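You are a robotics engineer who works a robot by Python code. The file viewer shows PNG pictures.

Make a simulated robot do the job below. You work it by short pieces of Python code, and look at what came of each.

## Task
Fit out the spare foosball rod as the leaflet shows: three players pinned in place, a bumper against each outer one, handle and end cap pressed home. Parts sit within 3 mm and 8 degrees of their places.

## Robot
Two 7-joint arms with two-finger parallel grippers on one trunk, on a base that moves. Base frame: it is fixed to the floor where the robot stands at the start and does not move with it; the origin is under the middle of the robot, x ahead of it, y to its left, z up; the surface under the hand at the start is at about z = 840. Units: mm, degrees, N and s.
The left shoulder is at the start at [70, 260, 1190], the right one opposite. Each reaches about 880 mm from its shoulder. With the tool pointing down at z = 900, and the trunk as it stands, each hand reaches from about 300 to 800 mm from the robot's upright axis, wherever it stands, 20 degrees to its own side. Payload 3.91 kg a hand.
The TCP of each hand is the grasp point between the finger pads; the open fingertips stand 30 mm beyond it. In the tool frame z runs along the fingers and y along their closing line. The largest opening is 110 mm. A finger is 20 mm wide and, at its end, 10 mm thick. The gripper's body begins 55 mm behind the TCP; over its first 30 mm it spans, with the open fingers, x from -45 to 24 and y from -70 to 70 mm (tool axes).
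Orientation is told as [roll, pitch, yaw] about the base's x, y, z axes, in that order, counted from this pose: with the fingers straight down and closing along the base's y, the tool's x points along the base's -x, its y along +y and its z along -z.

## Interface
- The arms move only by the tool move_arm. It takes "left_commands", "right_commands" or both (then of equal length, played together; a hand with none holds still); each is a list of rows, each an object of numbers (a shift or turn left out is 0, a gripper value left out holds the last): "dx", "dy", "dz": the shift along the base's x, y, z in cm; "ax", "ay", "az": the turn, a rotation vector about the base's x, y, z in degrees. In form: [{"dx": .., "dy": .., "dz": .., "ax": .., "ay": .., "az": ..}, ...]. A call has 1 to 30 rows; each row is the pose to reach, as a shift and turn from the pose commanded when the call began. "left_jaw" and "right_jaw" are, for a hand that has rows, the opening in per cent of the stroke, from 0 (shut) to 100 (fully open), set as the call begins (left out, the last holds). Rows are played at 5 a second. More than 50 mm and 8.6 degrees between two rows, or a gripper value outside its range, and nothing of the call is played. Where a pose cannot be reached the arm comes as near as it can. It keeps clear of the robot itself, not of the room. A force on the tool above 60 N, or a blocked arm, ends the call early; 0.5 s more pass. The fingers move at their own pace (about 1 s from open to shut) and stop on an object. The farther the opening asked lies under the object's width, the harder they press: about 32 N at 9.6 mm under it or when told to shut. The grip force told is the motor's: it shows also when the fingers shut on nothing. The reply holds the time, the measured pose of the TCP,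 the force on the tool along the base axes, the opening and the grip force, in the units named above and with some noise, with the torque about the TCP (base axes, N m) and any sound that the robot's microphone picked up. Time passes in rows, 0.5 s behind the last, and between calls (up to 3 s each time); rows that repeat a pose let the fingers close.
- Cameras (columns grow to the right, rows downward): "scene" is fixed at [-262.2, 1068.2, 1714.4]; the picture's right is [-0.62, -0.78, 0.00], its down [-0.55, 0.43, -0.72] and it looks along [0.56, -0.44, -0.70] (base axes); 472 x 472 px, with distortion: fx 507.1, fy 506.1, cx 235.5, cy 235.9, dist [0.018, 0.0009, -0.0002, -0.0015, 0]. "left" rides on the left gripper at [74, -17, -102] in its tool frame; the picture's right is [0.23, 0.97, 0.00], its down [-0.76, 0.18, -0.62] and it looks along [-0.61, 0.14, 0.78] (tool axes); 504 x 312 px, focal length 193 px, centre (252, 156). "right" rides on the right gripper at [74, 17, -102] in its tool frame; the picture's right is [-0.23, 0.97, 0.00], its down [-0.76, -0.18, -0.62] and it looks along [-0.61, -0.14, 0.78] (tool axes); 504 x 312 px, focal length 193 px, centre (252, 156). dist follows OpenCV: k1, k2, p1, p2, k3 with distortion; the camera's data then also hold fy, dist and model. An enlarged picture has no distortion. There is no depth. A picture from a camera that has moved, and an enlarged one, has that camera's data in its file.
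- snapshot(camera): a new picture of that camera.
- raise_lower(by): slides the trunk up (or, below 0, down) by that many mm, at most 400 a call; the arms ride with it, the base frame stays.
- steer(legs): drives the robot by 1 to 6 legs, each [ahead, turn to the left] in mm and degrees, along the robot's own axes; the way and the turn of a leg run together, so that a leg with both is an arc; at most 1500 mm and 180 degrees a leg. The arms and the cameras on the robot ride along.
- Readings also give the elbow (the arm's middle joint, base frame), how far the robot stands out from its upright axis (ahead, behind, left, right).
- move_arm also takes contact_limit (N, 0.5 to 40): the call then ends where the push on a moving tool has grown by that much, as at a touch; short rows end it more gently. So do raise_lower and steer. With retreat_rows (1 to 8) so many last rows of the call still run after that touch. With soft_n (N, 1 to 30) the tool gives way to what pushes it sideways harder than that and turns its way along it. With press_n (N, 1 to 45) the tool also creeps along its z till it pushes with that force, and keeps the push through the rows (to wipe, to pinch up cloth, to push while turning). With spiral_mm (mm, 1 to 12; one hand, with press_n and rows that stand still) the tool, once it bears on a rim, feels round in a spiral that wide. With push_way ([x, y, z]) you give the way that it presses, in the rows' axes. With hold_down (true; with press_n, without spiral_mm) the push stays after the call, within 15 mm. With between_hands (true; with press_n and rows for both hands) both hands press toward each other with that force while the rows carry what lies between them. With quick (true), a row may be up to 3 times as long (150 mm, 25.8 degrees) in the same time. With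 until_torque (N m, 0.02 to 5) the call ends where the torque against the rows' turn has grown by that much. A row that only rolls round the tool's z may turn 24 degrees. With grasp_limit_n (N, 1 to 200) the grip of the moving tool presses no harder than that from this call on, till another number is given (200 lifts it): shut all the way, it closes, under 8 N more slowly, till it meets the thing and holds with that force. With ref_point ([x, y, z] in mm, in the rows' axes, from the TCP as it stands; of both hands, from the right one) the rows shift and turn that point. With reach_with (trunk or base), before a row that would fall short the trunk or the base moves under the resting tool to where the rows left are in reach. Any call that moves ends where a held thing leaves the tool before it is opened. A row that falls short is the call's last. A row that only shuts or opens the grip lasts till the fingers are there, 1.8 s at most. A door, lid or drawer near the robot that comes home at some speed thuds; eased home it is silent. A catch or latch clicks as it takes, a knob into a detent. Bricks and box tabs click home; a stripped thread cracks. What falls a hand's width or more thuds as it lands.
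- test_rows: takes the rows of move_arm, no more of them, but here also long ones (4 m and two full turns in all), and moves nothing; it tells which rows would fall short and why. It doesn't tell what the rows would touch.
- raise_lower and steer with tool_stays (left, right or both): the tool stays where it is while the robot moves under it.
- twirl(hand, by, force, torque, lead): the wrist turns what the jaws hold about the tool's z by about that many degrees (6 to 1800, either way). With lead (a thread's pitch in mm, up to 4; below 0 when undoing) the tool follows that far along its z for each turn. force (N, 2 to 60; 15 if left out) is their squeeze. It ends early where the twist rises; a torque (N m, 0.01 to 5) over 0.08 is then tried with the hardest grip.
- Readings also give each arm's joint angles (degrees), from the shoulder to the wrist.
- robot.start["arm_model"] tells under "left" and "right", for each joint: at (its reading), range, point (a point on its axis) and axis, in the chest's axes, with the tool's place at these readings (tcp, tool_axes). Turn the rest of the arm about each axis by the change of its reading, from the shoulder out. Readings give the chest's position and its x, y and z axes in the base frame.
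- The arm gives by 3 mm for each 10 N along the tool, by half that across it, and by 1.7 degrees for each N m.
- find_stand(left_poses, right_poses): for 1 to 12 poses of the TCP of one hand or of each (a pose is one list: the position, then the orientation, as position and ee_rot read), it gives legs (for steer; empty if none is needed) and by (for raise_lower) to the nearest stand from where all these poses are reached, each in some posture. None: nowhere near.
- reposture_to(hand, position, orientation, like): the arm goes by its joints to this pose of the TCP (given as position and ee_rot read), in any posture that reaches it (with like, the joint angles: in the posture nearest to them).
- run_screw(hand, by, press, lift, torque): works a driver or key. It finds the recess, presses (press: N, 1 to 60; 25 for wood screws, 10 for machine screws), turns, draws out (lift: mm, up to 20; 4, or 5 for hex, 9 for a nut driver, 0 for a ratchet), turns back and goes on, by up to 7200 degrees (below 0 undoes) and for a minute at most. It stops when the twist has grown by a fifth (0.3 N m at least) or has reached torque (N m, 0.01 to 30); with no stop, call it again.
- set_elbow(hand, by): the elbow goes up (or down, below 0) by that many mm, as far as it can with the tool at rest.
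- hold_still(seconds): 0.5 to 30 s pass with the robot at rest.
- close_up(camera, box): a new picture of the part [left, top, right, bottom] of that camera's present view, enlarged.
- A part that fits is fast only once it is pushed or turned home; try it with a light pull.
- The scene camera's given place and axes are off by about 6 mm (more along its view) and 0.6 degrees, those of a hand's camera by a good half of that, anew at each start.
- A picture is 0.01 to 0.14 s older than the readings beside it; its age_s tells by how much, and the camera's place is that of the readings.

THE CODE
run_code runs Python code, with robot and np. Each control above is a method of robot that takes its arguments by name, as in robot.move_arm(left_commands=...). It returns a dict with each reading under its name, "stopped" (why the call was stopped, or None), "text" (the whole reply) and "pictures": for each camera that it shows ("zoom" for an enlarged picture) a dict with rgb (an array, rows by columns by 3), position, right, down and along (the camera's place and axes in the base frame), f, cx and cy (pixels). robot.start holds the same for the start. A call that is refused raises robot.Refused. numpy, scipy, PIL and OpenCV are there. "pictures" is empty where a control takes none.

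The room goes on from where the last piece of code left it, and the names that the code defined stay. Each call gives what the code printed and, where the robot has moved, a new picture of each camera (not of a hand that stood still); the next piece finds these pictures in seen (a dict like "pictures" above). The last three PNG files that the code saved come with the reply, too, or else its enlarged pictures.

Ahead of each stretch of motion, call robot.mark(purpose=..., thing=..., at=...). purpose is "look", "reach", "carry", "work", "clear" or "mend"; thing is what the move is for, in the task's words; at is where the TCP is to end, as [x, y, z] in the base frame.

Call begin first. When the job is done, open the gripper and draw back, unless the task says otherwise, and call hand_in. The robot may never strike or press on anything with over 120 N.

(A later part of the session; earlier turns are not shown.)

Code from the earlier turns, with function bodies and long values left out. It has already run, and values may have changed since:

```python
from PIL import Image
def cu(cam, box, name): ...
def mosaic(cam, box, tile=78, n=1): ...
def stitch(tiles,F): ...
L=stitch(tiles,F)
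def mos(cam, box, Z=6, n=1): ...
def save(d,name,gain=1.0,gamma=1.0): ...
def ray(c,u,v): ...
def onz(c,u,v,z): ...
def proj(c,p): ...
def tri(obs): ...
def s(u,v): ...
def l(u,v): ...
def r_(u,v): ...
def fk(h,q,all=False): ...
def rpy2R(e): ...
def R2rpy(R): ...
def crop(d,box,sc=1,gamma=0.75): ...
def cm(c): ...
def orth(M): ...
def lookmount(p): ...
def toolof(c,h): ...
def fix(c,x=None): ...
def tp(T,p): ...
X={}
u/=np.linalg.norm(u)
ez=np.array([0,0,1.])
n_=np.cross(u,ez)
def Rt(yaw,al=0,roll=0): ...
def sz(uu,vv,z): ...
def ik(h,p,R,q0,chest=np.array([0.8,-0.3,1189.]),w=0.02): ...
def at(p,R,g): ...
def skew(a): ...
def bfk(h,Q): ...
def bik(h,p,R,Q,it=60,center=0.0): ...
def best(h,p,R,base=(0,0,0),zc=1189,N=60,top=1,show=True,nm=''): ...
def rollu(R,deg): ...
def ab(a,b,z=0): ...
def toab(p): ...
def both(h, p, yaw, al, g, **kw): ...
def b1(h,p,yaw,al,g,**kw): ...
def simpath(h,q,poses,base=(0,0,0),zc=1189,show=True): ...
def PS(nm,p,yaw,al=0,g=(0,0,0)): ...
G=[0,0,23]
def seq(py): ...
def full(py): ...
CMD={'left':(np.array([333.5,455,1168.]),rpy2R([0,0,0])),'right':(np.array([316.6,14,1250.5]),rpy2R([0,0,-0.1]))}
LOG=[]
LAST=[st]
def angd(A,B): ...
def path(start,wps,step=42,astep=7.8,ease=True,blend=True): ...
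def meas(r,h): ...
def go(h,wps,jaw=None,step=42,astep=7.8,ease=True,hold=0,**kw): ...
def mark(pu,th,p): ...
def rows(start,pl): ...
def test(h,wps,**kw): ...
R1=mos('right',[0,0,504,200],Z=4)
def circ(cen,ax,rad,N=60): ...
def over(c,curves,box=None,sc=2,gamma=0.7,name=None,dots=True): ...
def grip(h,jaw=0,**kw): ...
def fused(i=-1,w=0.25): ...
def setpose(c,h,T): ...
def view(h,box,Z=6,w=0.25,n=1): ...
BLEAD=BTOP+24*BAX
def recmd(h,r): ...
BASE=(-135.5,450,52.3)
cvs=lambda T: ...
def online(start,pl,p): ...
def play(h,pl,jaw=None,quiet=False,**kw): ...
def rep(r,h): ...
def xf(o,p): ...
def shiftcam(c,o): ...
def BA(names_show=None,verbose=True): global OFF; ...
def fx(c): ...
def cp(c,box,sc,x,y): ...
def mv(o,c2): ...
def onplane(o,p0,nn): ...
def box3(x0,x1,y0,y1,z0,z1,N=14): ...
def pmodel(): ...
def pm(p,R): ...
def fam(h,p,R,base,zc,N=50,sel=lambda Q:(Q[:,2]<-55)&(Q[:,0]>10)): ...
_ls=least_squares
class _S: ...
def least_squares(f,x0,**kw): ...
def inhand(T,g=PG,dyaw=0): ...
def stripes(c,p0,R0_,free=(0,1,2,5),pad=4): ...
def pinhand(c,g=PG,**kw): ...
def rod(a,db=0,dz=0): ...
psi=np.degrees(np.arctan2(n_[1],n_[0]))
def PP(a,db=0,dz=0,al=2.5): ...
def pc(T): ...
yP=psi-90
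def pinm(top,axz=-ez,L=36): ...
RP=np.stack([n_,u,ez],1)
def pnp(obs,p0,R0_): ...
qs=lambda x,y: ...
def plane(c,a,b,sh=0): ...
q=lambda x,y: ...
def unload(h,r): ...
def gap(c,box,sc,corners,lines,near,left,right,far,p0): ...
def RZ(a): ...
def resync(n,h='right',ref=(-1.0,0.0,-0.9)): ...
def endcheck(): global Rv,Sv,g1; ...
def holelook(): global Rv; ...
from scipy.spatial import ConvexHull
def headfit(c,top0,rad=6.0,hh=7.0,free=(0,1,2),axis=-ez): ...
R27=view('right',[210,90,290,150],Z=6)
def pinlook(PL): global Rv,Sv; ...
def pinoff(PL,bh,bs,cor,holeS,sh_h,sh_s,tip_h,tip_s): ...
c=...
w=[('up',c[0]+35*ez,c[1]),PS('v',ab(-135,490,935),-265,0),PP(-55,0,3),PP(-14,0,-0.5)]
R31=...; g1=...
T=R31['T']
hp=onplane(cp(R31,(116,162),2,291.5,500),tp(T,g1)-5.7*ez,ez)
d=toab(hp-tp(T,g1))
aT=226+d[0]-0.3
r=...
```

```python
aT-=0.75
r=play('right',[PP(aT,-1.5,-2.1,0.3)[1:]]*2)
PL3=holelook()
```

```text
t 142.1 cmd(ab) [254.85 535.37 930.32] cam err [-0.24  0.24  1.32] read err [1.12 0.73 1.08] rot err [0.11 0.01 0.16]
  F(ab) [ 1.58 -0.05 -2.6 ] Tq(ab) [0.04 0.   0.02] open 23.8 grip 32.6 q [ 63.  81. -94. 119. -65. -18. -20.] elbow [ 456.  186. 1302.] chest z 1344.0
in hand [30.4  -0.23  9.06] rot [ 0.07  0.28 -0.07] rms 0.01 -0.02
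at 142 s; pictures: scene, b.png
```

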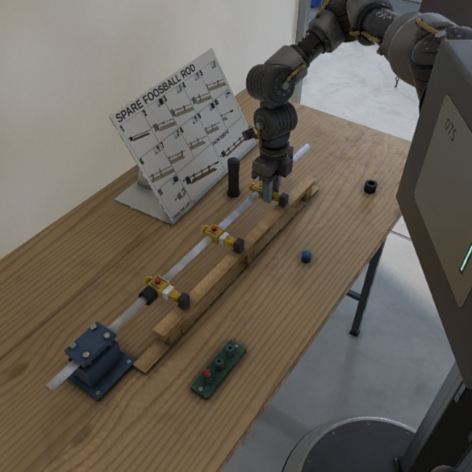

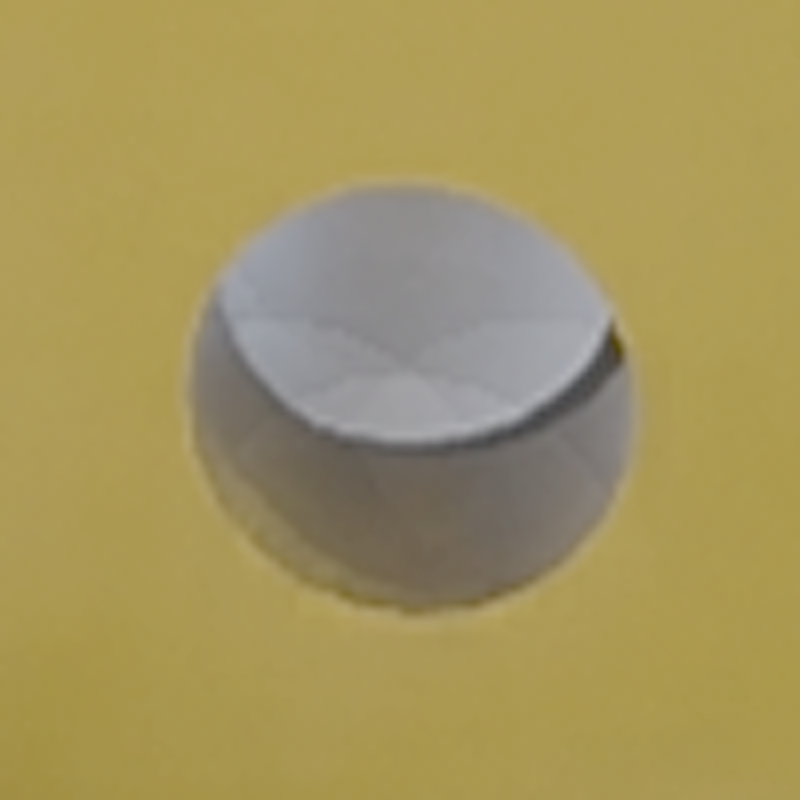

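```python
c=CMD['right']
mark('clear','third player',c[0]+42*ez)
r=play('right',[c,c],jaw=36)
PL3=holelook(); print(toab(PL3))
PT=np.array([0,0,26.0]); pin3=ab(721.0,375.5,883.0)
w=[('up',c[0]+48*ez,c[1]),PS('v',ab(450,510,965),-128,0,PT),PS('v',ab(650,410,935),-88,0,PT),PS('pre',pin3+17*ez,yP,0,PT)]
w2=[PS('g',pin3,yP,0,PT),PS('g',pin3+50*ez,yP,0,PT),PS('g',ab(640,430,985),yP,0,PT),PS('g',ab(450,520,995),yP,0,PT),PS('g',PL3+50*ez,yP,0,PT),PS('g',PL3+7*ez,yP,0,PT)]
test('right',w+w2,step=70,astep=12)
simpath('right',r['right_joint angles'],w+w2,base=BASE,zc=1343);
```

```text
t 143.8 cmd(ab) [254.85 535.37 930.32] cam err [0.34 1.07 0.83] read err [-1.39  0.4   1.38] rot err [ 0.08 -0.07  0.22]
  F(ab) [ 0.52  0.36 -0.5 ] Tq(ab) [-0.02  0.02  0.01] open 36.0 grip 0.1 q [ 63.  81. -94. 119. -65. -18. -20.] elbow [ 456.  186. 1302.] chest z 1344.0
  mean F(ab) [ 0.15 -0.27 -1.82]
in hand [30.94 -0.76 10.56] rot [ 0.11 -0.37  0.07] rms 0.01 -0.02
[255.39 566.62 920.13]
18 rows: every row is in reach
up         [ 69.  83. -91. 124. -73. -14. -15.] min margin 11 err 0.0 elbow [ 451.  175. 1315.]
v          [  86.   50. -105.  124.  -77.  -12.  -16.] min margin 5 err 0.0 elbow [ 489.  392. 1316.]
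v          [  88.   12. -113.  107.  -68.   -8.  -36.] min margin 10 err 0.0 elbow [ 381.  614. 1319.]
pre        [  84.   -1. -115.   91.  -65.   -6.  -53.] min margin 18 err 0.0 elbow [ 316.  663. 1293.]
g          [  82.   -1. -115.   88.  -65.   -7.  -55.] min margin 19 err 0.0 elbow [ 314.  661. 1277.]
g          [  87.    0. -112.   94.  -68.   -4.  -51.] min margin 16 err 0.0 elbow [ 322.  662. 1314.]
g          [  95.   15. -113.  111.  -68.   -3.  -50.] min margin 16 err 0.0 elbow [ 396.  598. 1366.]
g          [ 100.   48. -118.  125.  -69.   -7.  -70.] min margin 15 err 0.0 elbow [ 488.  398. 1374.]
g          [  96.   82. -116.  120.  -72.   -9. -108.] min margin 12 err 0.0 elbow [ 458.  186. 1338.]
g          [  86.   80. -114.  115.  -64.  -12. -111.] min margin 16 err 0.0 elbow [ 462.  197. 1323.]
at 144 s; pictures: scene, right, b.png
```

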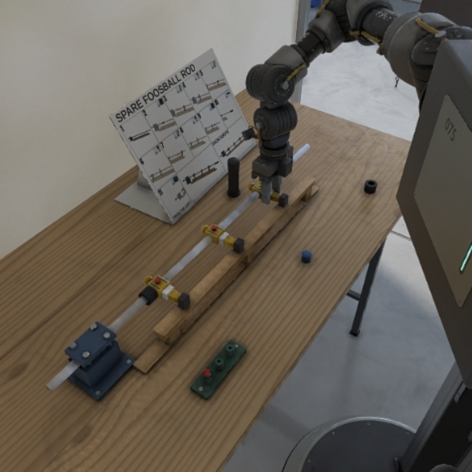

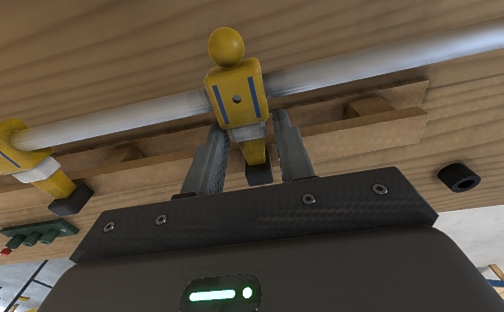

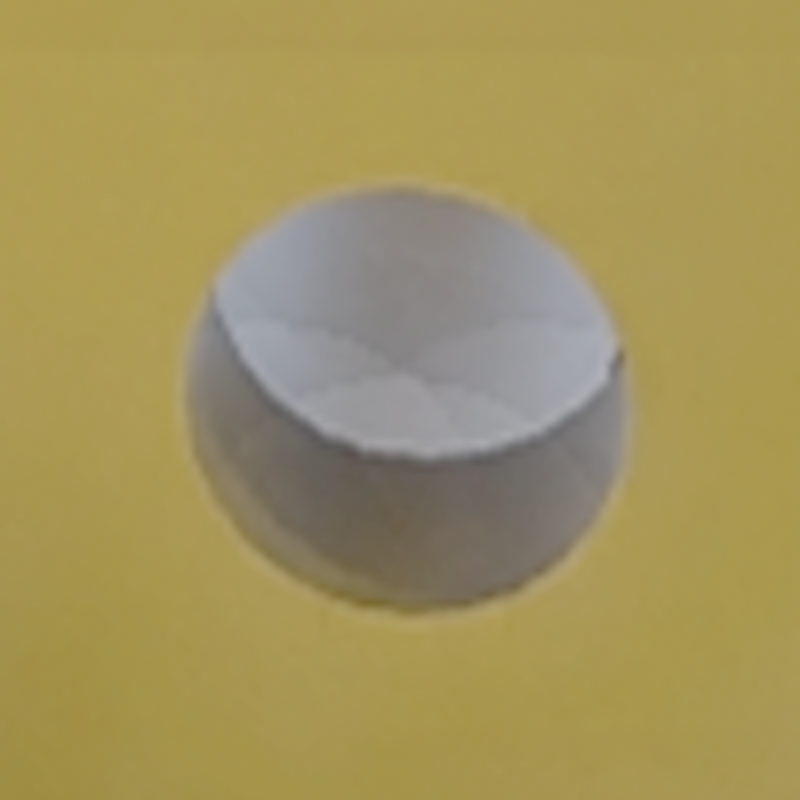

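```python
mark('reach','third pin',at(pin3,Rt(yP),PT))
r=go('right',w,jaw=32)
resync(3)
R32=view('right',[190,40,300,150],Z=6,n=2)
p,e=headfit(R32,pin3); T=R32['T']; ph=T[1].T@(p-T[0]); print(toab(p),round(e,2),ph)
over(R32,pinm(p),name='a.png',sc=3)
```

```text
t 147.3 cmd(ab) [721.  375.5 926. ] cam err [-0.25 -0.12  1.08] read err [-2.12 -1.06  0.  ] rot err [-0.17  0.21 -0.  ]
  F(ab) [ 0.37 -0.2   0.5 ] Tq(ab) [-0.    0.04  0.01] open 32.2 grip 0.1 q [  83.    0. -113.   91.  -67.   -8.  -54.] elbow [ 318.  660. 1287.] chest z 1346.6
resync [0.58 0.21 1.85]
[722.83 375.95 886.13] 0.61 [ 2.07  0.57 41.07]
box [278, 354, 446, 545] sc 3
at 147 s; pictures: scene, right, a.png
```

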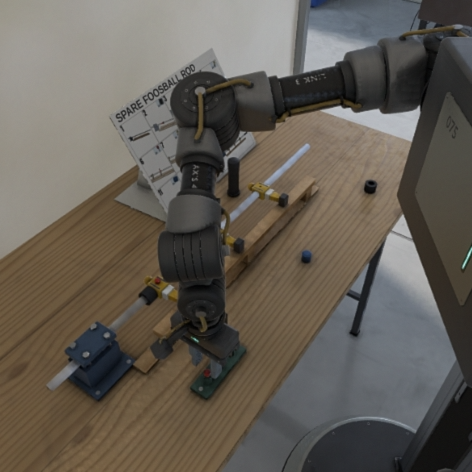

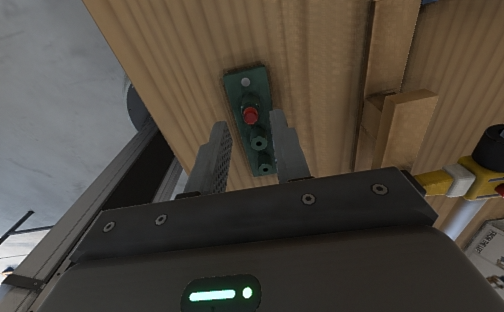

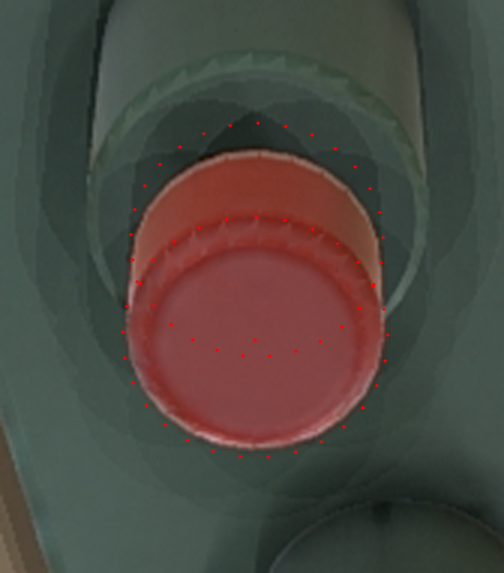

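```python
c=CMD['right']
r=go('right',[('g',c[0]-18.1*ez+0.65*u+0.5*n_,c[1])],step=10,quiet=True)
r=grip('right')
R33=view('right',[210,90,290,150],Z=6)
Image.fromarray(np.hstack([crop(R27,[130,100,340,340],3),crop(R33,[130,100,340,340],3)])).save('b.png')
if 9<r['right_opening']<12.5:
    c=CMD['right']; PT=np.array([0.0,-0.4,26.0])
    mark('carry','third pin',at(PL3+7*ez,Rt(yP),PT))
    w=[('up',c[0]+48*ez,c[1]),PS('g',ab(650,425,980),yP,0,PT),PS('g',ab(450,520,992),yP,0,PT),PS('v',PL3+60*ez+35*u-8*n_,yP,0,PT),PS('pre',PL3+48.5*ez,yP,0,PT)]
    r=go('right',w,step=38,hold=1)
    pinlook(PL3)
```

```text
t 149.0 cmd(ab) [722.23 376.21 909.75] cam err [-0.    1.44 -1.05] read err [ 0.53 -0.09 -2.65] rot err [-0.11  0.2  -0.04]
  F(ab) [-0.34  0.11  1.  ] Tq(ab) [0. 0. 0.] open 10.5 grip 31.9 q [  81.   -1. -114.   88.  -65.   -9.  -56.] elbow [ 318.  664. 1277.] chest z 1346.6
  mean F(ab) [-0.09 -0.1  -0.03]
t 152.8 cmd(ab) [255.39 567.02 994.63] cam err [-0.68  0.58 -2.3 ] read err [-1.23  0.37 -4.13] rot err [-0.08  0.2   0.04]
  F(ab) [-0.69  0.21 -0.7 ] Tq(ab) [-0.02 -0.01  0.02] open 10.5 grip 32.1 q [  94.   82. -117.  119.  -69.  -10. -109.] elbow [ 459.  184. 1343.] chest z 1350.5
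box [206, 195, 481, 558] sc 4
box [152, 119, 317, 329] sc 6
at 153 s; pictures: scene, right, b.png, a.png, c.png
```

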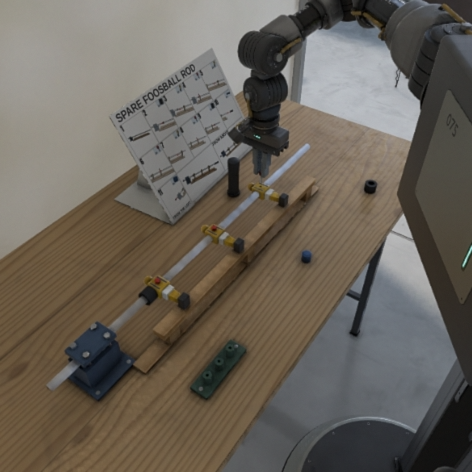

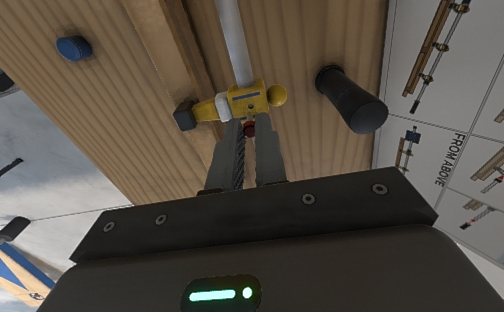

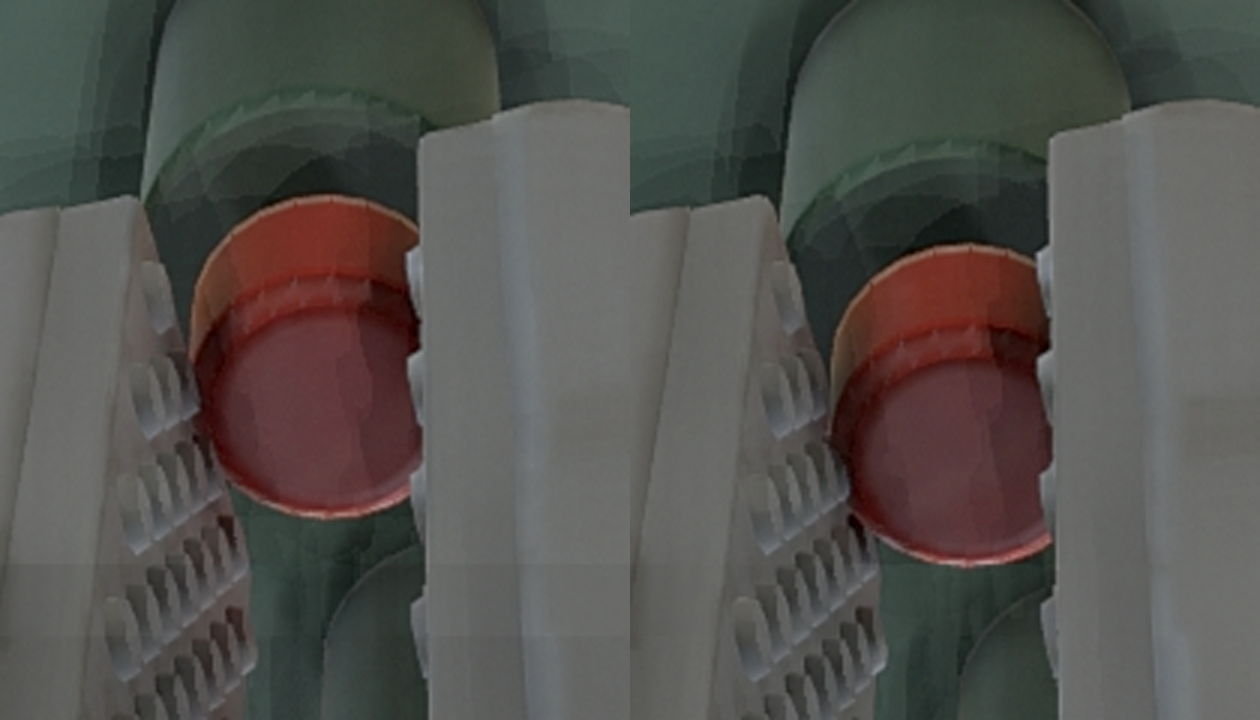

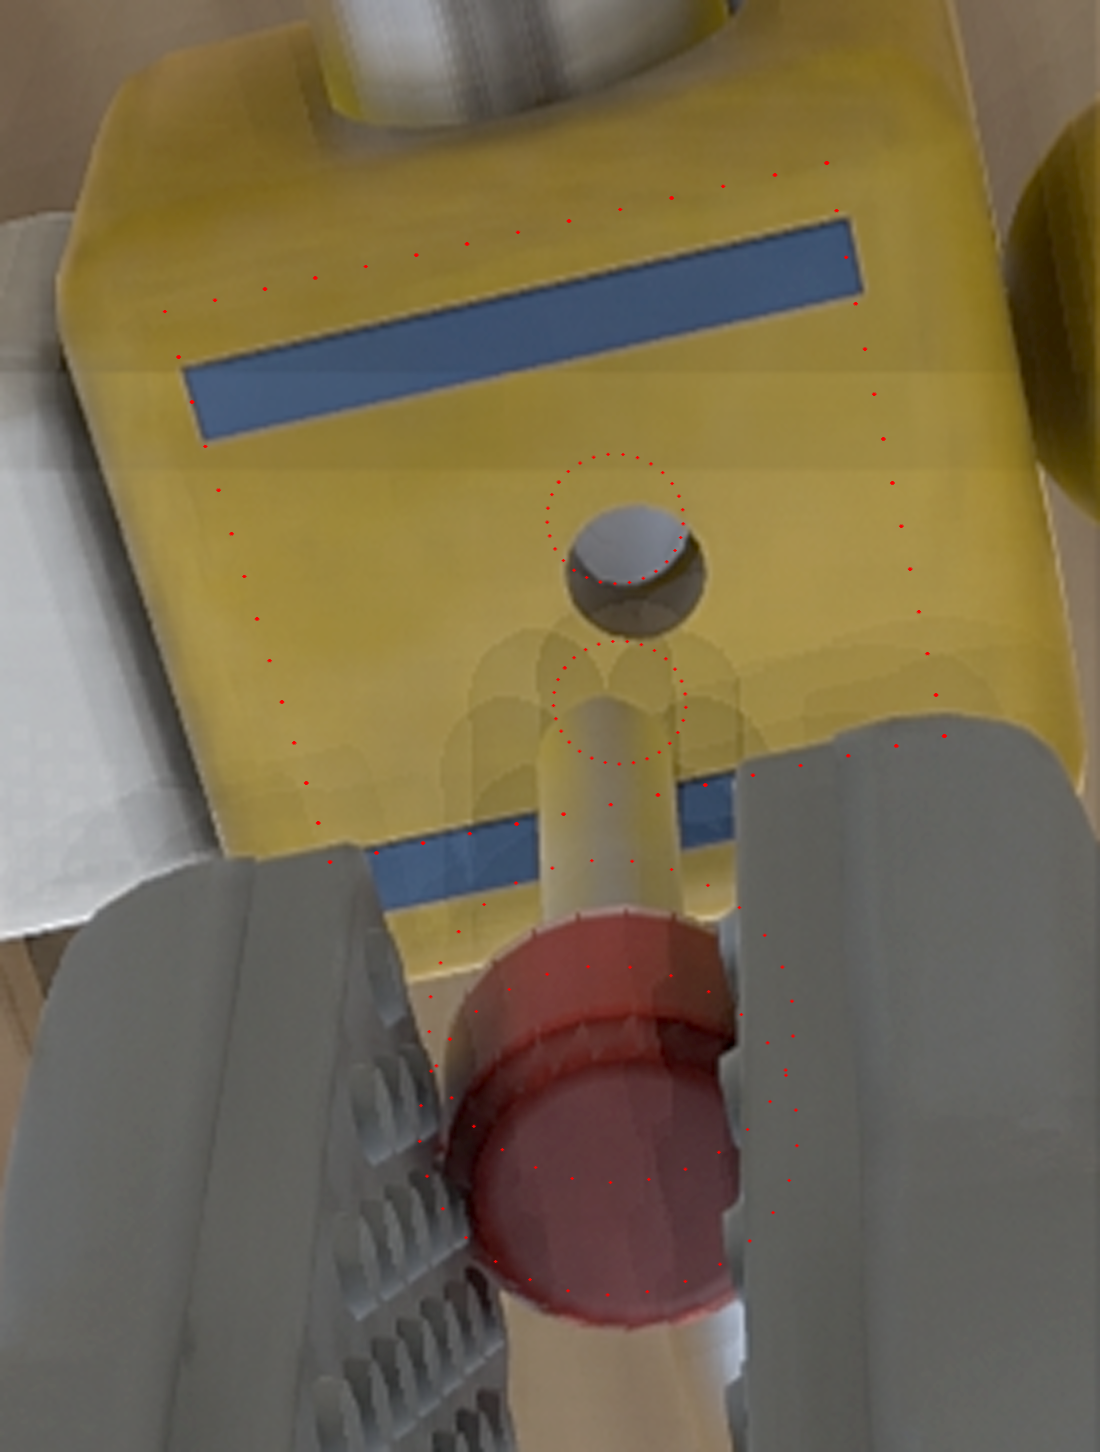

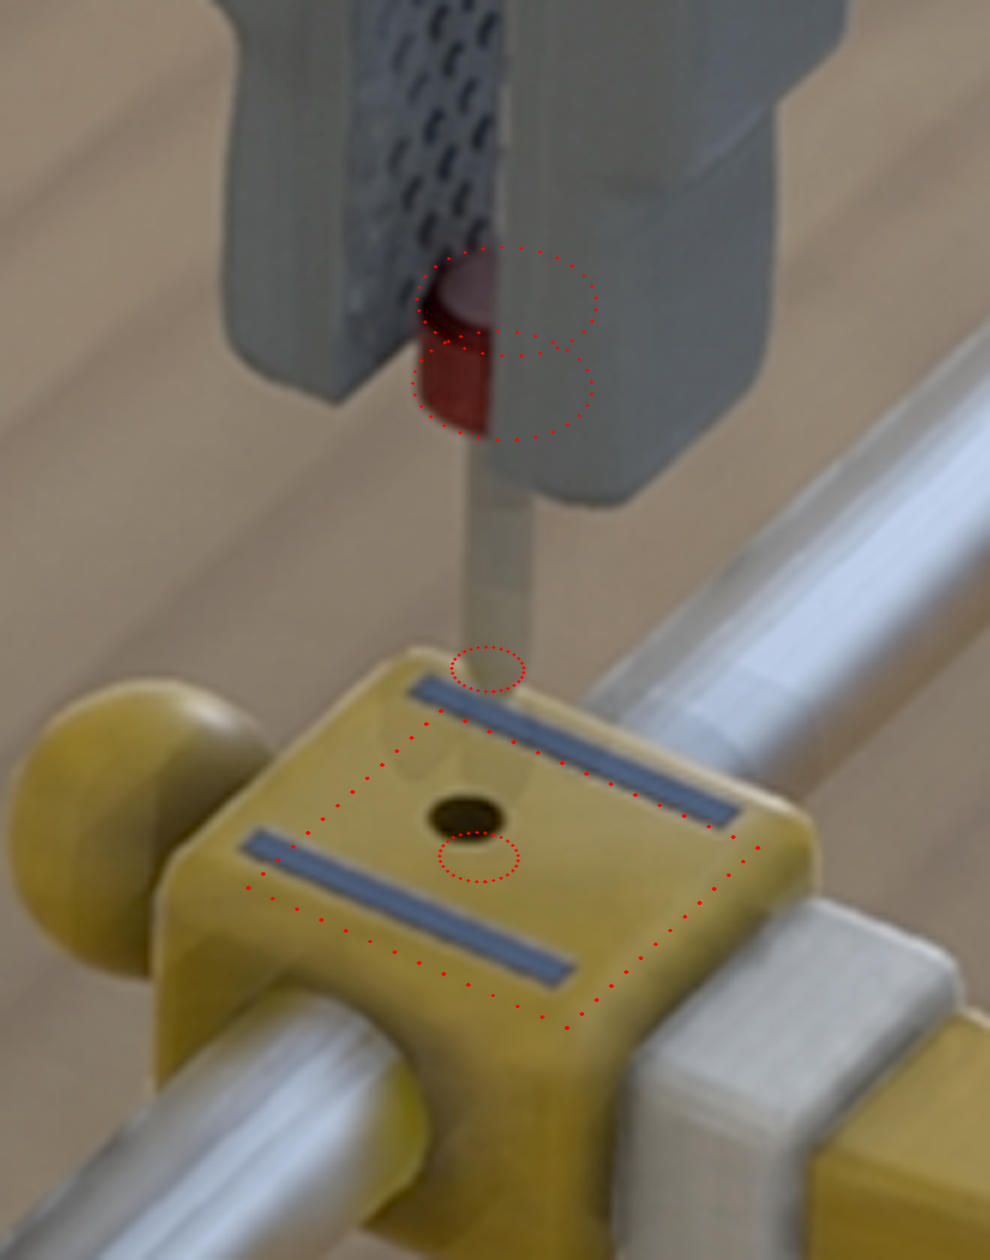

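```python
q=lambda xy: cp(Rv,(206,195),4,*xy); qs=lambda xy: cp(Sv,(152,119),6,*xy); T=Rv['T']
def f(x):
    R_=RP@RZ(x[3]); p=PL3+x[:3]; o=[]
    for m,xy in [((-15,12),(183,368)),((11,12),(849,217)),((11,9),(865,293)),((-15,9),(204,441)),((0,0),(636.5,571))]: o+=list(((onplane(q(xy),p,ez)-p)@R_)[:2]-m)
    for y,xy in [(-9,(368,850)),(-9,(735,773)),(-12,(387,910)),(-12,(735,838))]: o.append(((onplane(q(xy),p,ez)-p)@R_)[1]-y)
    return np.array(o)
so=_ls(f,np.zeros(4)+1e-3); H=PL3+so.x[:3]; print(toab(H),so.x[3],so.fun.std(),T[1].T@(H-T[0]))
cs=fx(Sv); o,d=ray(cs,*qs((467,818))[1:]); sh=H-(o+d*((H-o)@d))
n1,d1=plane(fx(Rv),q((607,760)),q((611,905))); n2,d2=plane(cs,qs((501,520)),qs((497,650)),sh)
for z in(14,25):
    pp=np.linalg.solve(np.array([n1,n2,ez]),[d1,d2,H[2]+z]); print('axis rel',toab(pp-H),'tool',T[1].T@(pp-T[0]))
for nm,o_,s_ in (('hand tip',q((607,697)),0),('scene tip',qs((495,698)),sh)):
    o,d=ray(fx(o_[0]),*o_[1:]); o=o+s_
    print(nm,[(z,toab(o+d*(H[2]+z-o[2])/d[2]-H)[:2]) for z in(9,11,13,15)])
Rh=view('right',[305,55,400,140],Z=6); 
over(Rh,[circ(X['handle']-z*ez,ez,rr) for z,rr in((0,12),(6,15),(40,13.5),(100,17),(106,17))],name='a.png',sc=2.5)
```

```text
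[254.24 567.28 923.19] 0.2930562897107937 0.07232840320452194 [-0.79 -0.02 69.83]
axis rel [-0.85 -1.21 14.  ] tool [-1.62 -1.23 55.83]
axis rel [-0.96 -0.95 25.  ] tool [-1.71 -0.95 44.83]
hand tip [(9, array([-0.67, -1.24])), (11, array([ 0.25, -1.  ])), (13, array([ 1.16, -0.75])), (15, array([ 2.08, -0.51]))]
scene tip [(9, array([-2.4, -0.3])), (11, array([-0.22, -1.63])), (13, array([ 1.96, -2.96])), (15, array([ 4.15, -4.29]))]
box [21, 16, 509, 487] sc 2.5
at 153 s; pictures: a.png
```

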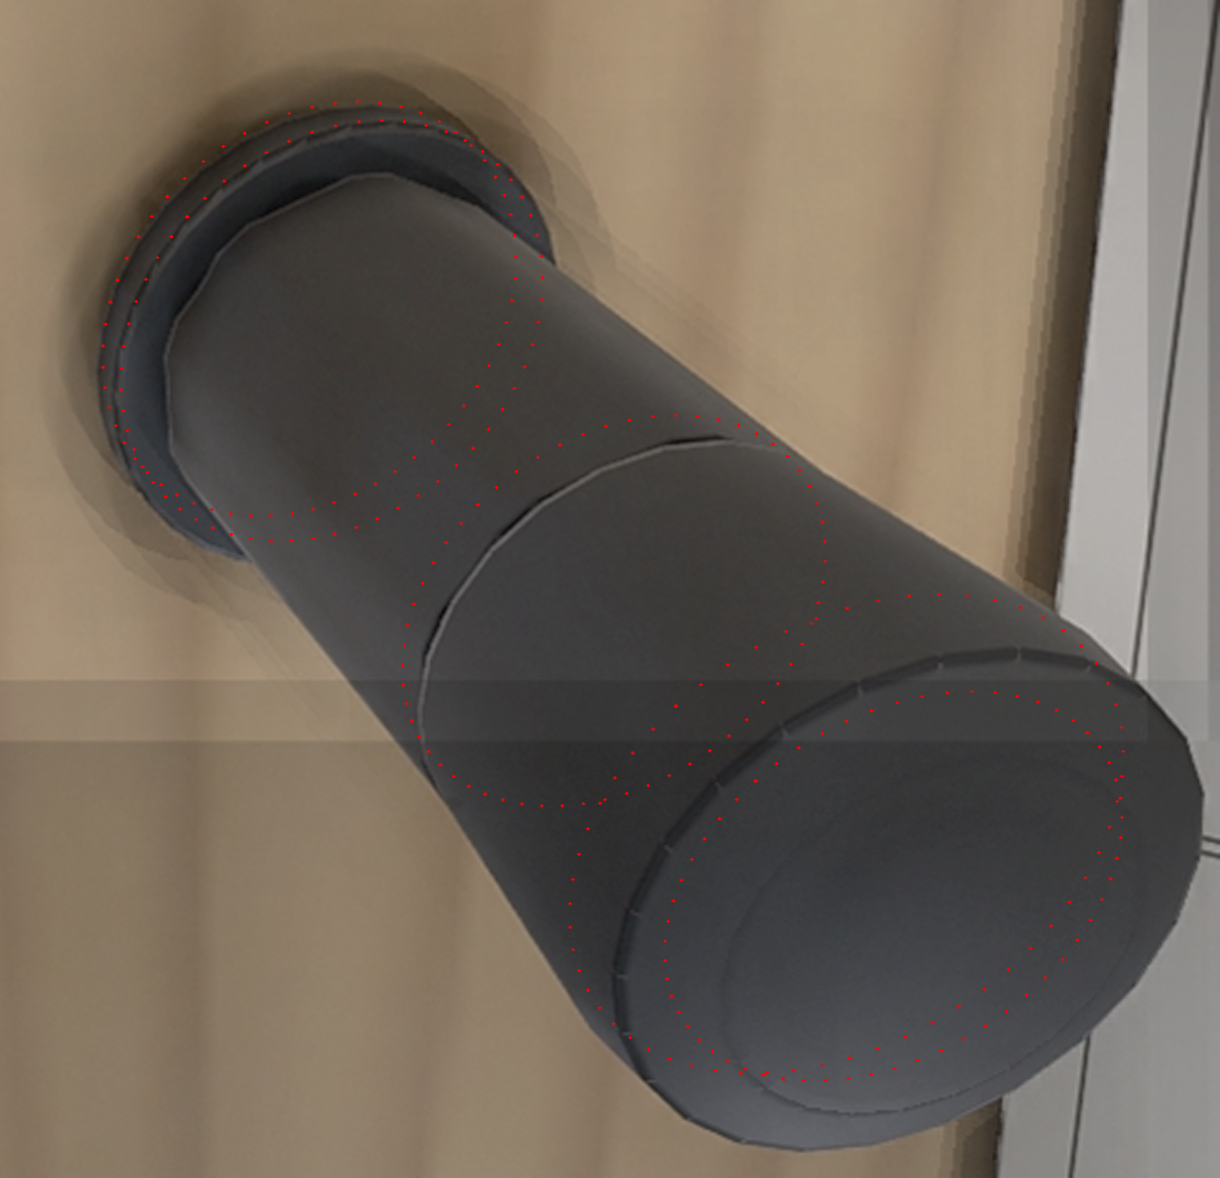

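```python
c=CMD['right']; c0=c[0]+0.5*u+1.15*n_
mark('work','third pin into the player',c0-38*ez)
r=play('right',[(c0-d*ez,c[1]) for d in(3,7,11,14,18,23,28,33,37,39,39)],contact_limit=10)
dd=(c0-CMD['right'][0])[2]; print(dd)
if dd>29:
    cpre=CMD['right']
    r=play('right',[cpre]*8,press_n=25)
    print(toab(CMD['right'][0]-c0))
    R34=view('right',[190,70,310,160],Z=6,n=2); Image.fromarray(crop(R34,[150,150,600,500],2,0.55)).save('a.png')
```

```text
t 155.3 cmd(ab) [255.89 568.17 960.77] cam err [0.39 0.78 0.47] read err [-1.18  0.84 -0.47] rot err [ 0.04  0.3  -0.02]
  F(ab) [ 2.   -0.76 -4.3 ] Tq(ab) [ 0.01  0.09 -0.02] open 10.5 grip 31.9 q [  89.   80. -118.  116.  -63.  -12. -112.] elbow [ 462.  199. 1335.] chest z 1350.4
  > stopped in row 10 (right hand): the force on the tool changed by as much as was asked; the commanded pose now lies on the row's line, as far along as the tool got
33.857681881819644
t 157.0 cmd(ab) [256.5  568.13 952.72] cam err [0.26 1.06 0.22] read err [-0.26 -1.06 -0.22] rot err [0. 0. 0.]
  F(ab) [-1.59  0.78 25.6 ] Tq(ab) [ 0.11 -0.08 -0.03] open 10.5 grip 32.4 q [  88.   79. -118.  114.  -61.  -13. -112.] elbow [ 464.  201. 1332.] chest z 1350.7
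  mean F(ab) [-0.24 -0.66 15.42]
  > heard: snap
[  0.61  -0.04 -41.91]
at 157 s; pictures: scene, right, a.png
```

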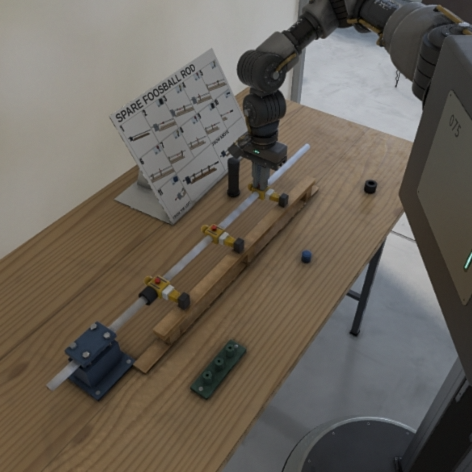

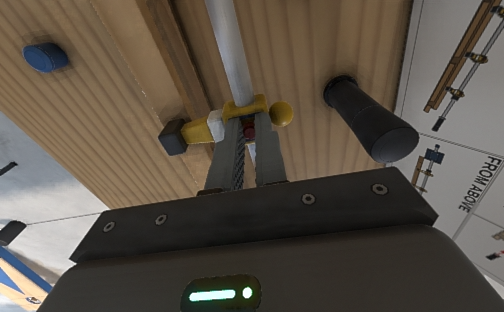

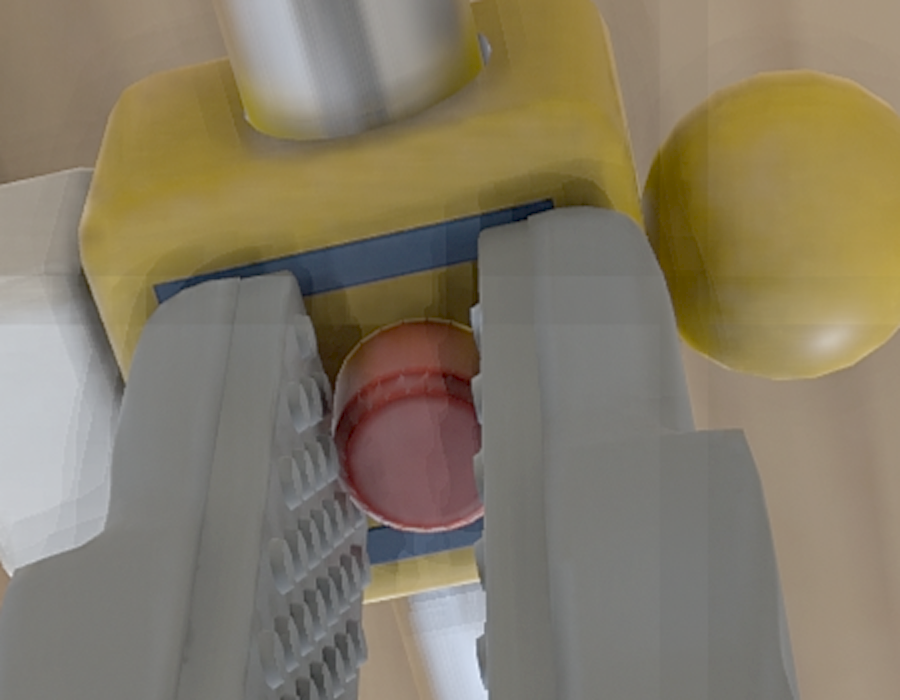

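```python
CMD['right']=(cpre[0]*[1,1,0]+[0,0,952.72+0.9-25.6*0.45+1.0],Rt(yP)); c=CMD['right']
r=play('right',[(c[0]+8*ez,c[1])]+[(c[0]+13.5*ez,c[1])]*3)
c=CMD['right']; gA=np.array([X['bA'][0],X['bA'][1],X['bA'][2]-9.5])
for y in(-73.4,-90,-105):
    w=[('up',c[0]+55*ez,c[1]),PS('v',ab(130,460,970),y,25,G),PS('pre',gA,y,45,[0,0,68]),PS('g',gA,y,45,G),PS('g',gA+50*ez,y,40,G),PS('v',ab(-30,480,930),-80,0,G),PS('v',rod(-40),psi-90,-40,BLEAD),PS('v',rod(0),psi-90,-45,BLEAD),PS('v',rod(238),psi-90,-45,BLEAD)]
    print(y,[int(v) for v in simpath('right',r['right_joint angles'],w,base=BASE,zc=1346,show=(y==-90))[1]]); test('right',w,step=90,astep=15)
```

```text
t 157.9 cmd(ab) [255.89 568.17 956.6 ] cam err [ 0.13 -0.01 -1.34] read err [-0.21 -0.64 -2.8 ] rot err [ 0.21  0.27 -0.01]
  F(ab) [ 2.59 -3.09 -5.6 ] Tq(ab) [ 0.11  0.06 -0.02] open 10.5 grip 32.1 q [  88.   79. -118.  115.  -62.  -12. -112.] elbow [ 464.  199. 1334.] chest z 1351.1
  mean F(ab) [ 1.79 -2.92 -6.69]
-73.4 [8, -25, -2, 2, 0, 20, -108, -98, -147]
15 rows: right hand would fall short: row 11, 12, 13 (row 11: joint 3 at its end (1 is at the shoulder); short by 15.0 mm and 6.0 degrees; another posture of the arm reaches the last pose; with reach_with the robot looks for a place from which the rows are in reach)
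up         [  94.   82. -110.  120.  -75.   -8. -107.] min margin 9 err 0.0 elbow [ 456.  183. 1340.]
v          [  99.   83. -132.  132.  -84.  -16.  -76.] min margin 0 err 31.5 elbow [ 453.  177. 1337.]
pre        [  66.   69. -135.  119.  -80.  -27.  -67.] min margin 0 err 5.5 elbow [ 468.  241. 1263.]
g          [  54.   71. -127.  112.  -75.  -31.  -75.] min margin 6 err 0.0 elbow [ 456.  217. 1246.]
g          [  57.   83. -120.  123.  -81.  -33.  -77.] min margin 3 err 0.0 elbow [ 440.  160. 1294.]
v          [  60.  113. -111.  103.  -40.    1. -149.] min margin 20 err 0.0 elbow [ 331.   39. 1397.]
v          [  95.  100. -147.   49.  -14.   75. -158.] min margin 0 err 105.8 elbow [ 382.   80. 1316.]
v          [  97.  101. -147.   55.  -15.   73. -158.] min margin 0 err 98.5 elbow [ 378.   76. 1313.]
v          [  60.   92. -118.   95.   -2.   32. -136.] min margin 0 err 147.6 elbow [ 414.  116. 1328.]
-90 [8, -31, -5, 6, 3, 19, -105, -98, -147]
15 rows: right hand would fall short: row 11, 12, 13 (row 11: joint 3 at its end (1 is at the shoulder); short by 14.0 mm and 5.0 degrees; another posture of the arm reaches the last pose; with reach_with the robot looks for a place from which the rows are in reach)
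-105 [8, -31, -7, 8, 5, 17, -105, -98, -147]
16 rows: right hand would fall short: row 12, 13, 14 (row 12: joint 3 at its end (1 is at the shoulder); short by 15.0 mm and 6.0 degrees; another posture of the arm reaches the last pose; with reach_with the robot looks for a place from which the rows are in reach)
at 158 s; pictures: scene
```

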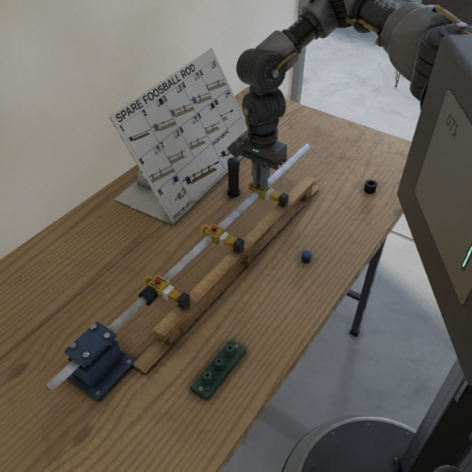

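```python
for xy in((415,843),(1580,665),(1757,862)):
    o,d=ray(fix(R1),*xy); T=toolof(R1,'right'); o=T[1].T@(o-T[0]); d=T[1].T@d; print('body',o+d*(24-o[0])/d[0])
lb=onz(fix(L),405,1078,846); rb=onz(fix(L),893,603,846); e=(lb-rb); e/=np.linalg.norm(e)
print('leaflet',toab(lb),toab(rb),toab(onplane((L,28,436),lb,e)),toab(onplane((L,632,34),rb,e)))
hd=np.array([X['handle'][0],X['handle'][1],900.])
for zc in(1346,1290,1240,1190):
    print(zc,'bA',[(y,fam('right',*PS('',gA,y,45,G)[1:],BASE,zc)[0]) for y in(-73,-100,-130,-160,-200,-253)],
      'bend',[fam('right',*PS('',rod(a),psi-90,-45,BLEAD)[1:],BASE,zc)[0] for a in(-10,238)],
      'hpick',[(al,fam('right',*PS('',hd,psi-90,al,[0,0,15])[1:],BASE,zc)[0]) for al in(-45,-55,-65)],
      'hend',[(al,fam('right',*PS('',rod(-65),psi+90,al,[0,0,15])[1:],BASE,zc)[0],fam('right',*PS('',rod(20),psi+90,al,[0,0,15])[1:],BASE,zc)[0]) for al in(45,35,25)])
```

```text
body [ 24.   -52.19 -55.95]
body [ 24.    53.4  -55.79]
body [ 24.    53.67 -73.8 ]
leaflet [424.92 710.74 846.  ] [ 10.49 739.46 846.  ] [ 435.37  861.61 1104.63] [  20.8   888.34 1106.26]
1346 bA [(-73, 6), (-100, 13), (-130, 17), (-160, 23), (-200, 51), (-253, 2)] bend [9, 37] hpick [(-45, 39), (-55, 48), (-65, 50)] hend [(45, -1, 2), (35, 15, 53), (25, 27, 49)]
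1290 bA [(-73, -1), (-100, 3), (-130, 6), (-160, 11), (-200, 46), (-253, 12)] bend [11, 40] hpick [(-45, 36), (-55, 44), (-65, 54)] hend [(45, -1, 20), (35, 16, 45), (25, 45, 41)]
1240 bA [(-73, -1), (-100, -1), (-130, -1), (-160, 8), (-200, 44), (-253, 17)] bend [30, 36] hpick [(-45, 35), (-55, 42), (-65, 49)] hend [(45, 16, 41), (35, 40, 38), (25, 40, 37)]
1190 bA [(-73, -1), (-100, -1), (-130, -1), (-160, 8), (-200, 38), (-253, 20)] bend [38, 34] hpick [(-45, 38), (-55, 42), (-65, 53)] hend [(45, 31, 38), (35, 40, 34), (25, 36, 32)]
at 158 s; pictures: none, as the robot has not moved
```

```python
yb=-200
w=[('up',c[0]+55*ez,c[1]),PS('v',ab(110,540,1000),-130,10,G),PS('pre',gA+110*ez,yb,45,[0,0,68])]
q_,_=simpath('right',r['right_joint angles'],w,base=BASE,zc=1351)
w2=[PS('g',gA,yb,45,G),PS('g',gA+35*ez,yb,45,G),PS('v',ab(-40,500,935),-150,5,G),PS('v',rod(-35,0,5),psi-90,-40,BLEAD),PS('v',rod(0),psi-90,-45,BLEAD),PS('v',rod(238),psi-90,-45,BLEAD)]
simpath('right',q_,w2,base=BASE,zc=1241)
test('right',w+[(n,p+110*ez,R_) for n,p,R_ in w2],step=90,astep=15)
```

```text
up         [  93.   82. -110.  120.  -74.   -8. -108.] min margin 10 err 0.0 elbow [ 457.  184. 1344.]
v          [ 84.  97. -99. 111. -84.  -2. -74.] min margin 0 err 4.9 elbow [ 405.  103. 1347.]
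pre        [ 41. 101. -99.  77. -72.  53. -56.] min margin 0 err 4.5 elbow [ 393.   91. 1379.]
g          [  41.  101. -106.   86.  -56.   50.  -44.] min margin 21 err 0.0 elbow [ 389.   87. 1269.]
g          [ 37. 106. -99.  89. -61.  50. -45.] min margin 23 err 0.0 elbow [ 379.   80. 1296.]
v          [ 33. 120. -80. 104. -48.  16. -76.] min margin 23 err 0.0 elbow [ 335.   70. 1378.]
v          [  44.  104. -112.   61.    1.   74. -142.] min margin 27 err 0.0 elbow [ 377.   76. 1280.]
v          [  49.  104. -115.   65.    6.   73. -137.] min margin 32 err 0.0 elbow [ 374.   72. 1273.]
v          [  24.  106.  -77.  107.   -4.   33. -130.] min margin 37 err 0.0 elbow [ 394.  100. 1310.]
25 rows: every row is in reach
at 158 s; pictures: scene
```

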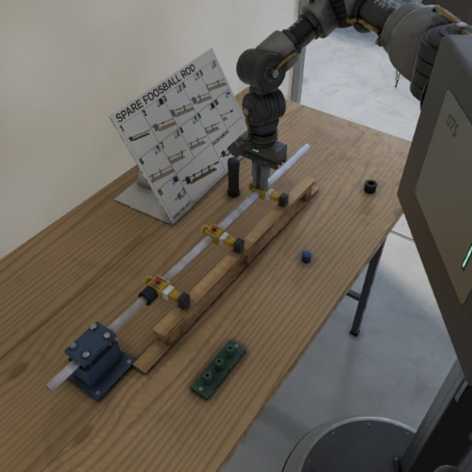

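```python
mark('clear','third pin',c[0]+55*ez)
r=play('right',[c,c],jaw=24,quiet=True)
Rb=Rt(yb,45)
mark('reach','second bumper',at(gA,Rb,G))
r=go('right',w,jaw=50)
def trunk(by):
    r=robot.raise_lower(by=by)
    for h in CMD: CMD[h]=(CMD[h][0]+by*ez,CMD[h][1])
    r['T']=toolof(robot.snapshot(camera='right')['pictures']['right'],'right'); LOG.append(('right',CMD['right'],meas(r,'right'),r['T'])); rep(r,'right'); LAST[0]=r; return r
r=trunk(-110)
resync(1)
R35=view('right',[190,60,310,170],Z=6)
def bm(top): return [circ(top,ez,15.6),circ(top,ez,9.2),circ(top-24*ez,ez,15.6)]
over(R35,bm(X['bA']),name='a.png',sc=3)
```

```text
t 163.6 cmd(ab) [ -19.    410.68 1013.73] cam err [-0.1   0.78  2.55] read err [-1.67  1.91  0.87] rot err [ 0.07 -0.19  0.01]
  F(ab) [-0.23 -0.28  0.6 ] Tq(ab) [0.03 0.01 0.  ] open 50.6 grip 0.1 q [ 39. 101. -99.  77. -71.  53. -56.] elbow [ 398.   93. 1381.] chest z 1351.9
t 165.4 cmd(ab) [-19.   410.68 903.73] cam err [-0.77  0.93  2.  ] read err [-1.43  1.46  1.47] rot err [-0.03 -0.13  0.08]
  F(ab) [ 0.33 -0.42 -0.2 ] Tq(ab) [-0.01 -0.03  0.02] open 50.6 grip 0.0 q [ 37. 101. -97.  78. -70.  54. -55.] elbow [ 397.   96. 1273.] chest z 1239.0
resync [-0.1   1.2   2.63]
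box [211, 89, 512, 400] sc 3
at 165 s; pictures: scene, right, left, a.png
```

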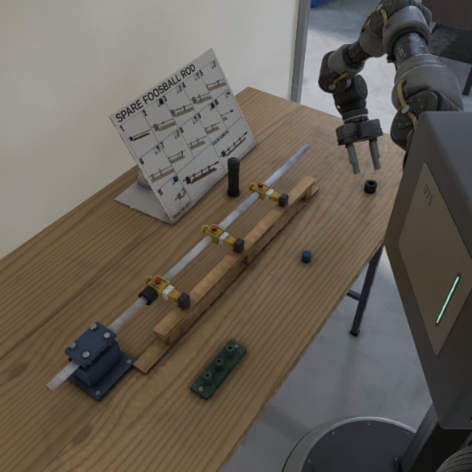

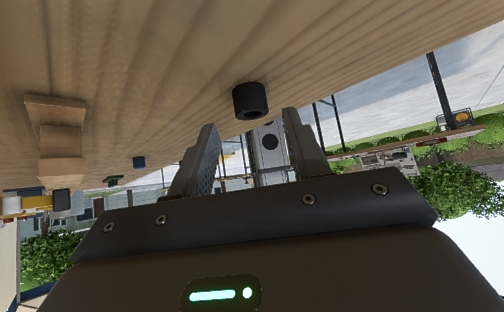

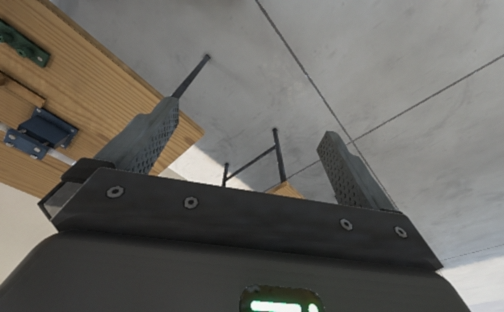

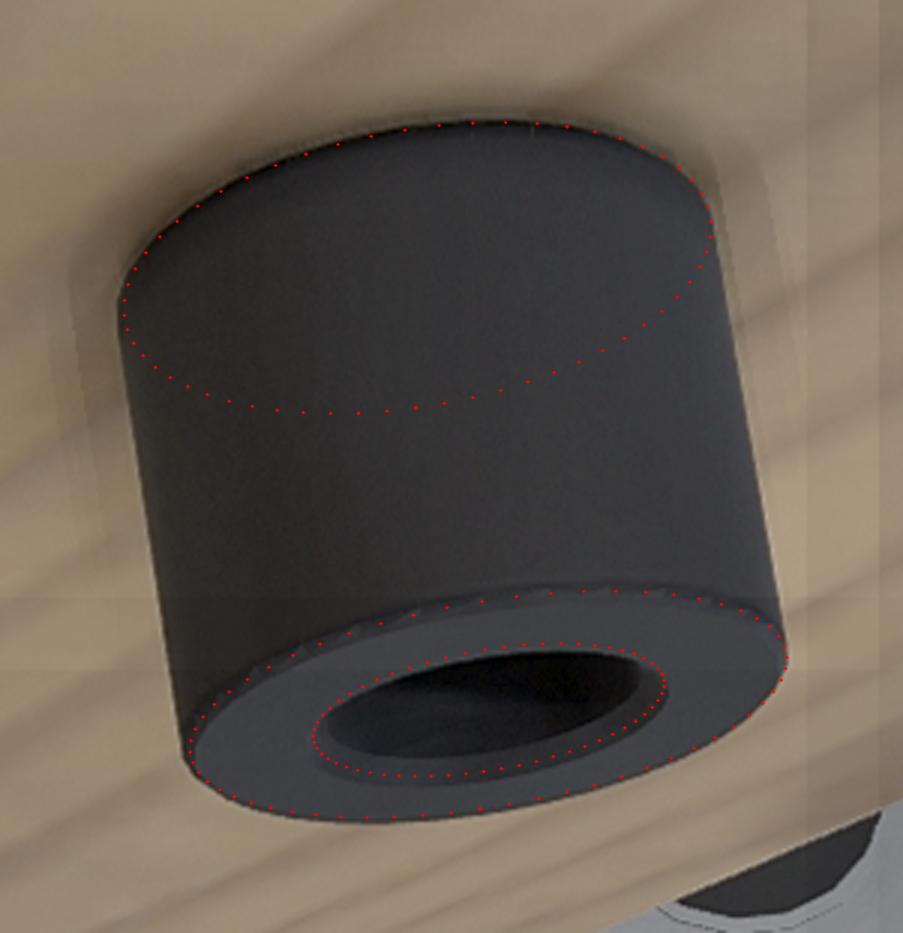

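```python
dcf=CMD['right'][0]-R35['T'][0]
gA=X['bA']-8.0*ez
r=go('right',[('g',at(gA+dcf,Rb,G),Rb)],step=18,quiet=True)
r=grip('right')
R36=view('right',[190,70,310,170],Z=6); T=R36['T']
def silfit(c,model,p0,free=(0,1,2),pts=None):
    cc=fx(c); uv=np.array(pts,float)
    def f(v):
        p=p0.copy(); p[list(free)]+=v; E=ConvexHull(proj(cc,np.vstack(model(p)))).equations
        return (uv@E[:,:2].T+E[:,2]).max(1)
    so=_ls(f,np.zeros(len(free))+1e-2); p=p0.copy(); p[list(free)]+=so.x; return p,so.fun
print(T[1].T@(X['bA']-T[0]))
over(R36,bm(X['bA']),name='a.png',sc=3)
```

```text
t 167.6 cmd(ab) [  0.48 385.14 873.86] cam err [ 0.18 -0.1   0.7 ] read err [-0.85  0.01 -2.26] rot err [ 0.01 -0.14  0.17]
  F(ab) [-0.42  0.71 -0.3 ] Tq(ab) [0.01 0.01 0.01] open 30.3 grip 32.4 q [  41.  102. -106.   86.  -56.   50.  -44.] elbow [ 390.   86. 1270.] chest z 1238.9
  mean F(ab) [-0.17  0.    0.47]
[-5.47  0.22 17.23]
box [178, 153, 536, 500] sc 3
at 168 s; pictures: scene, right, a.png
```

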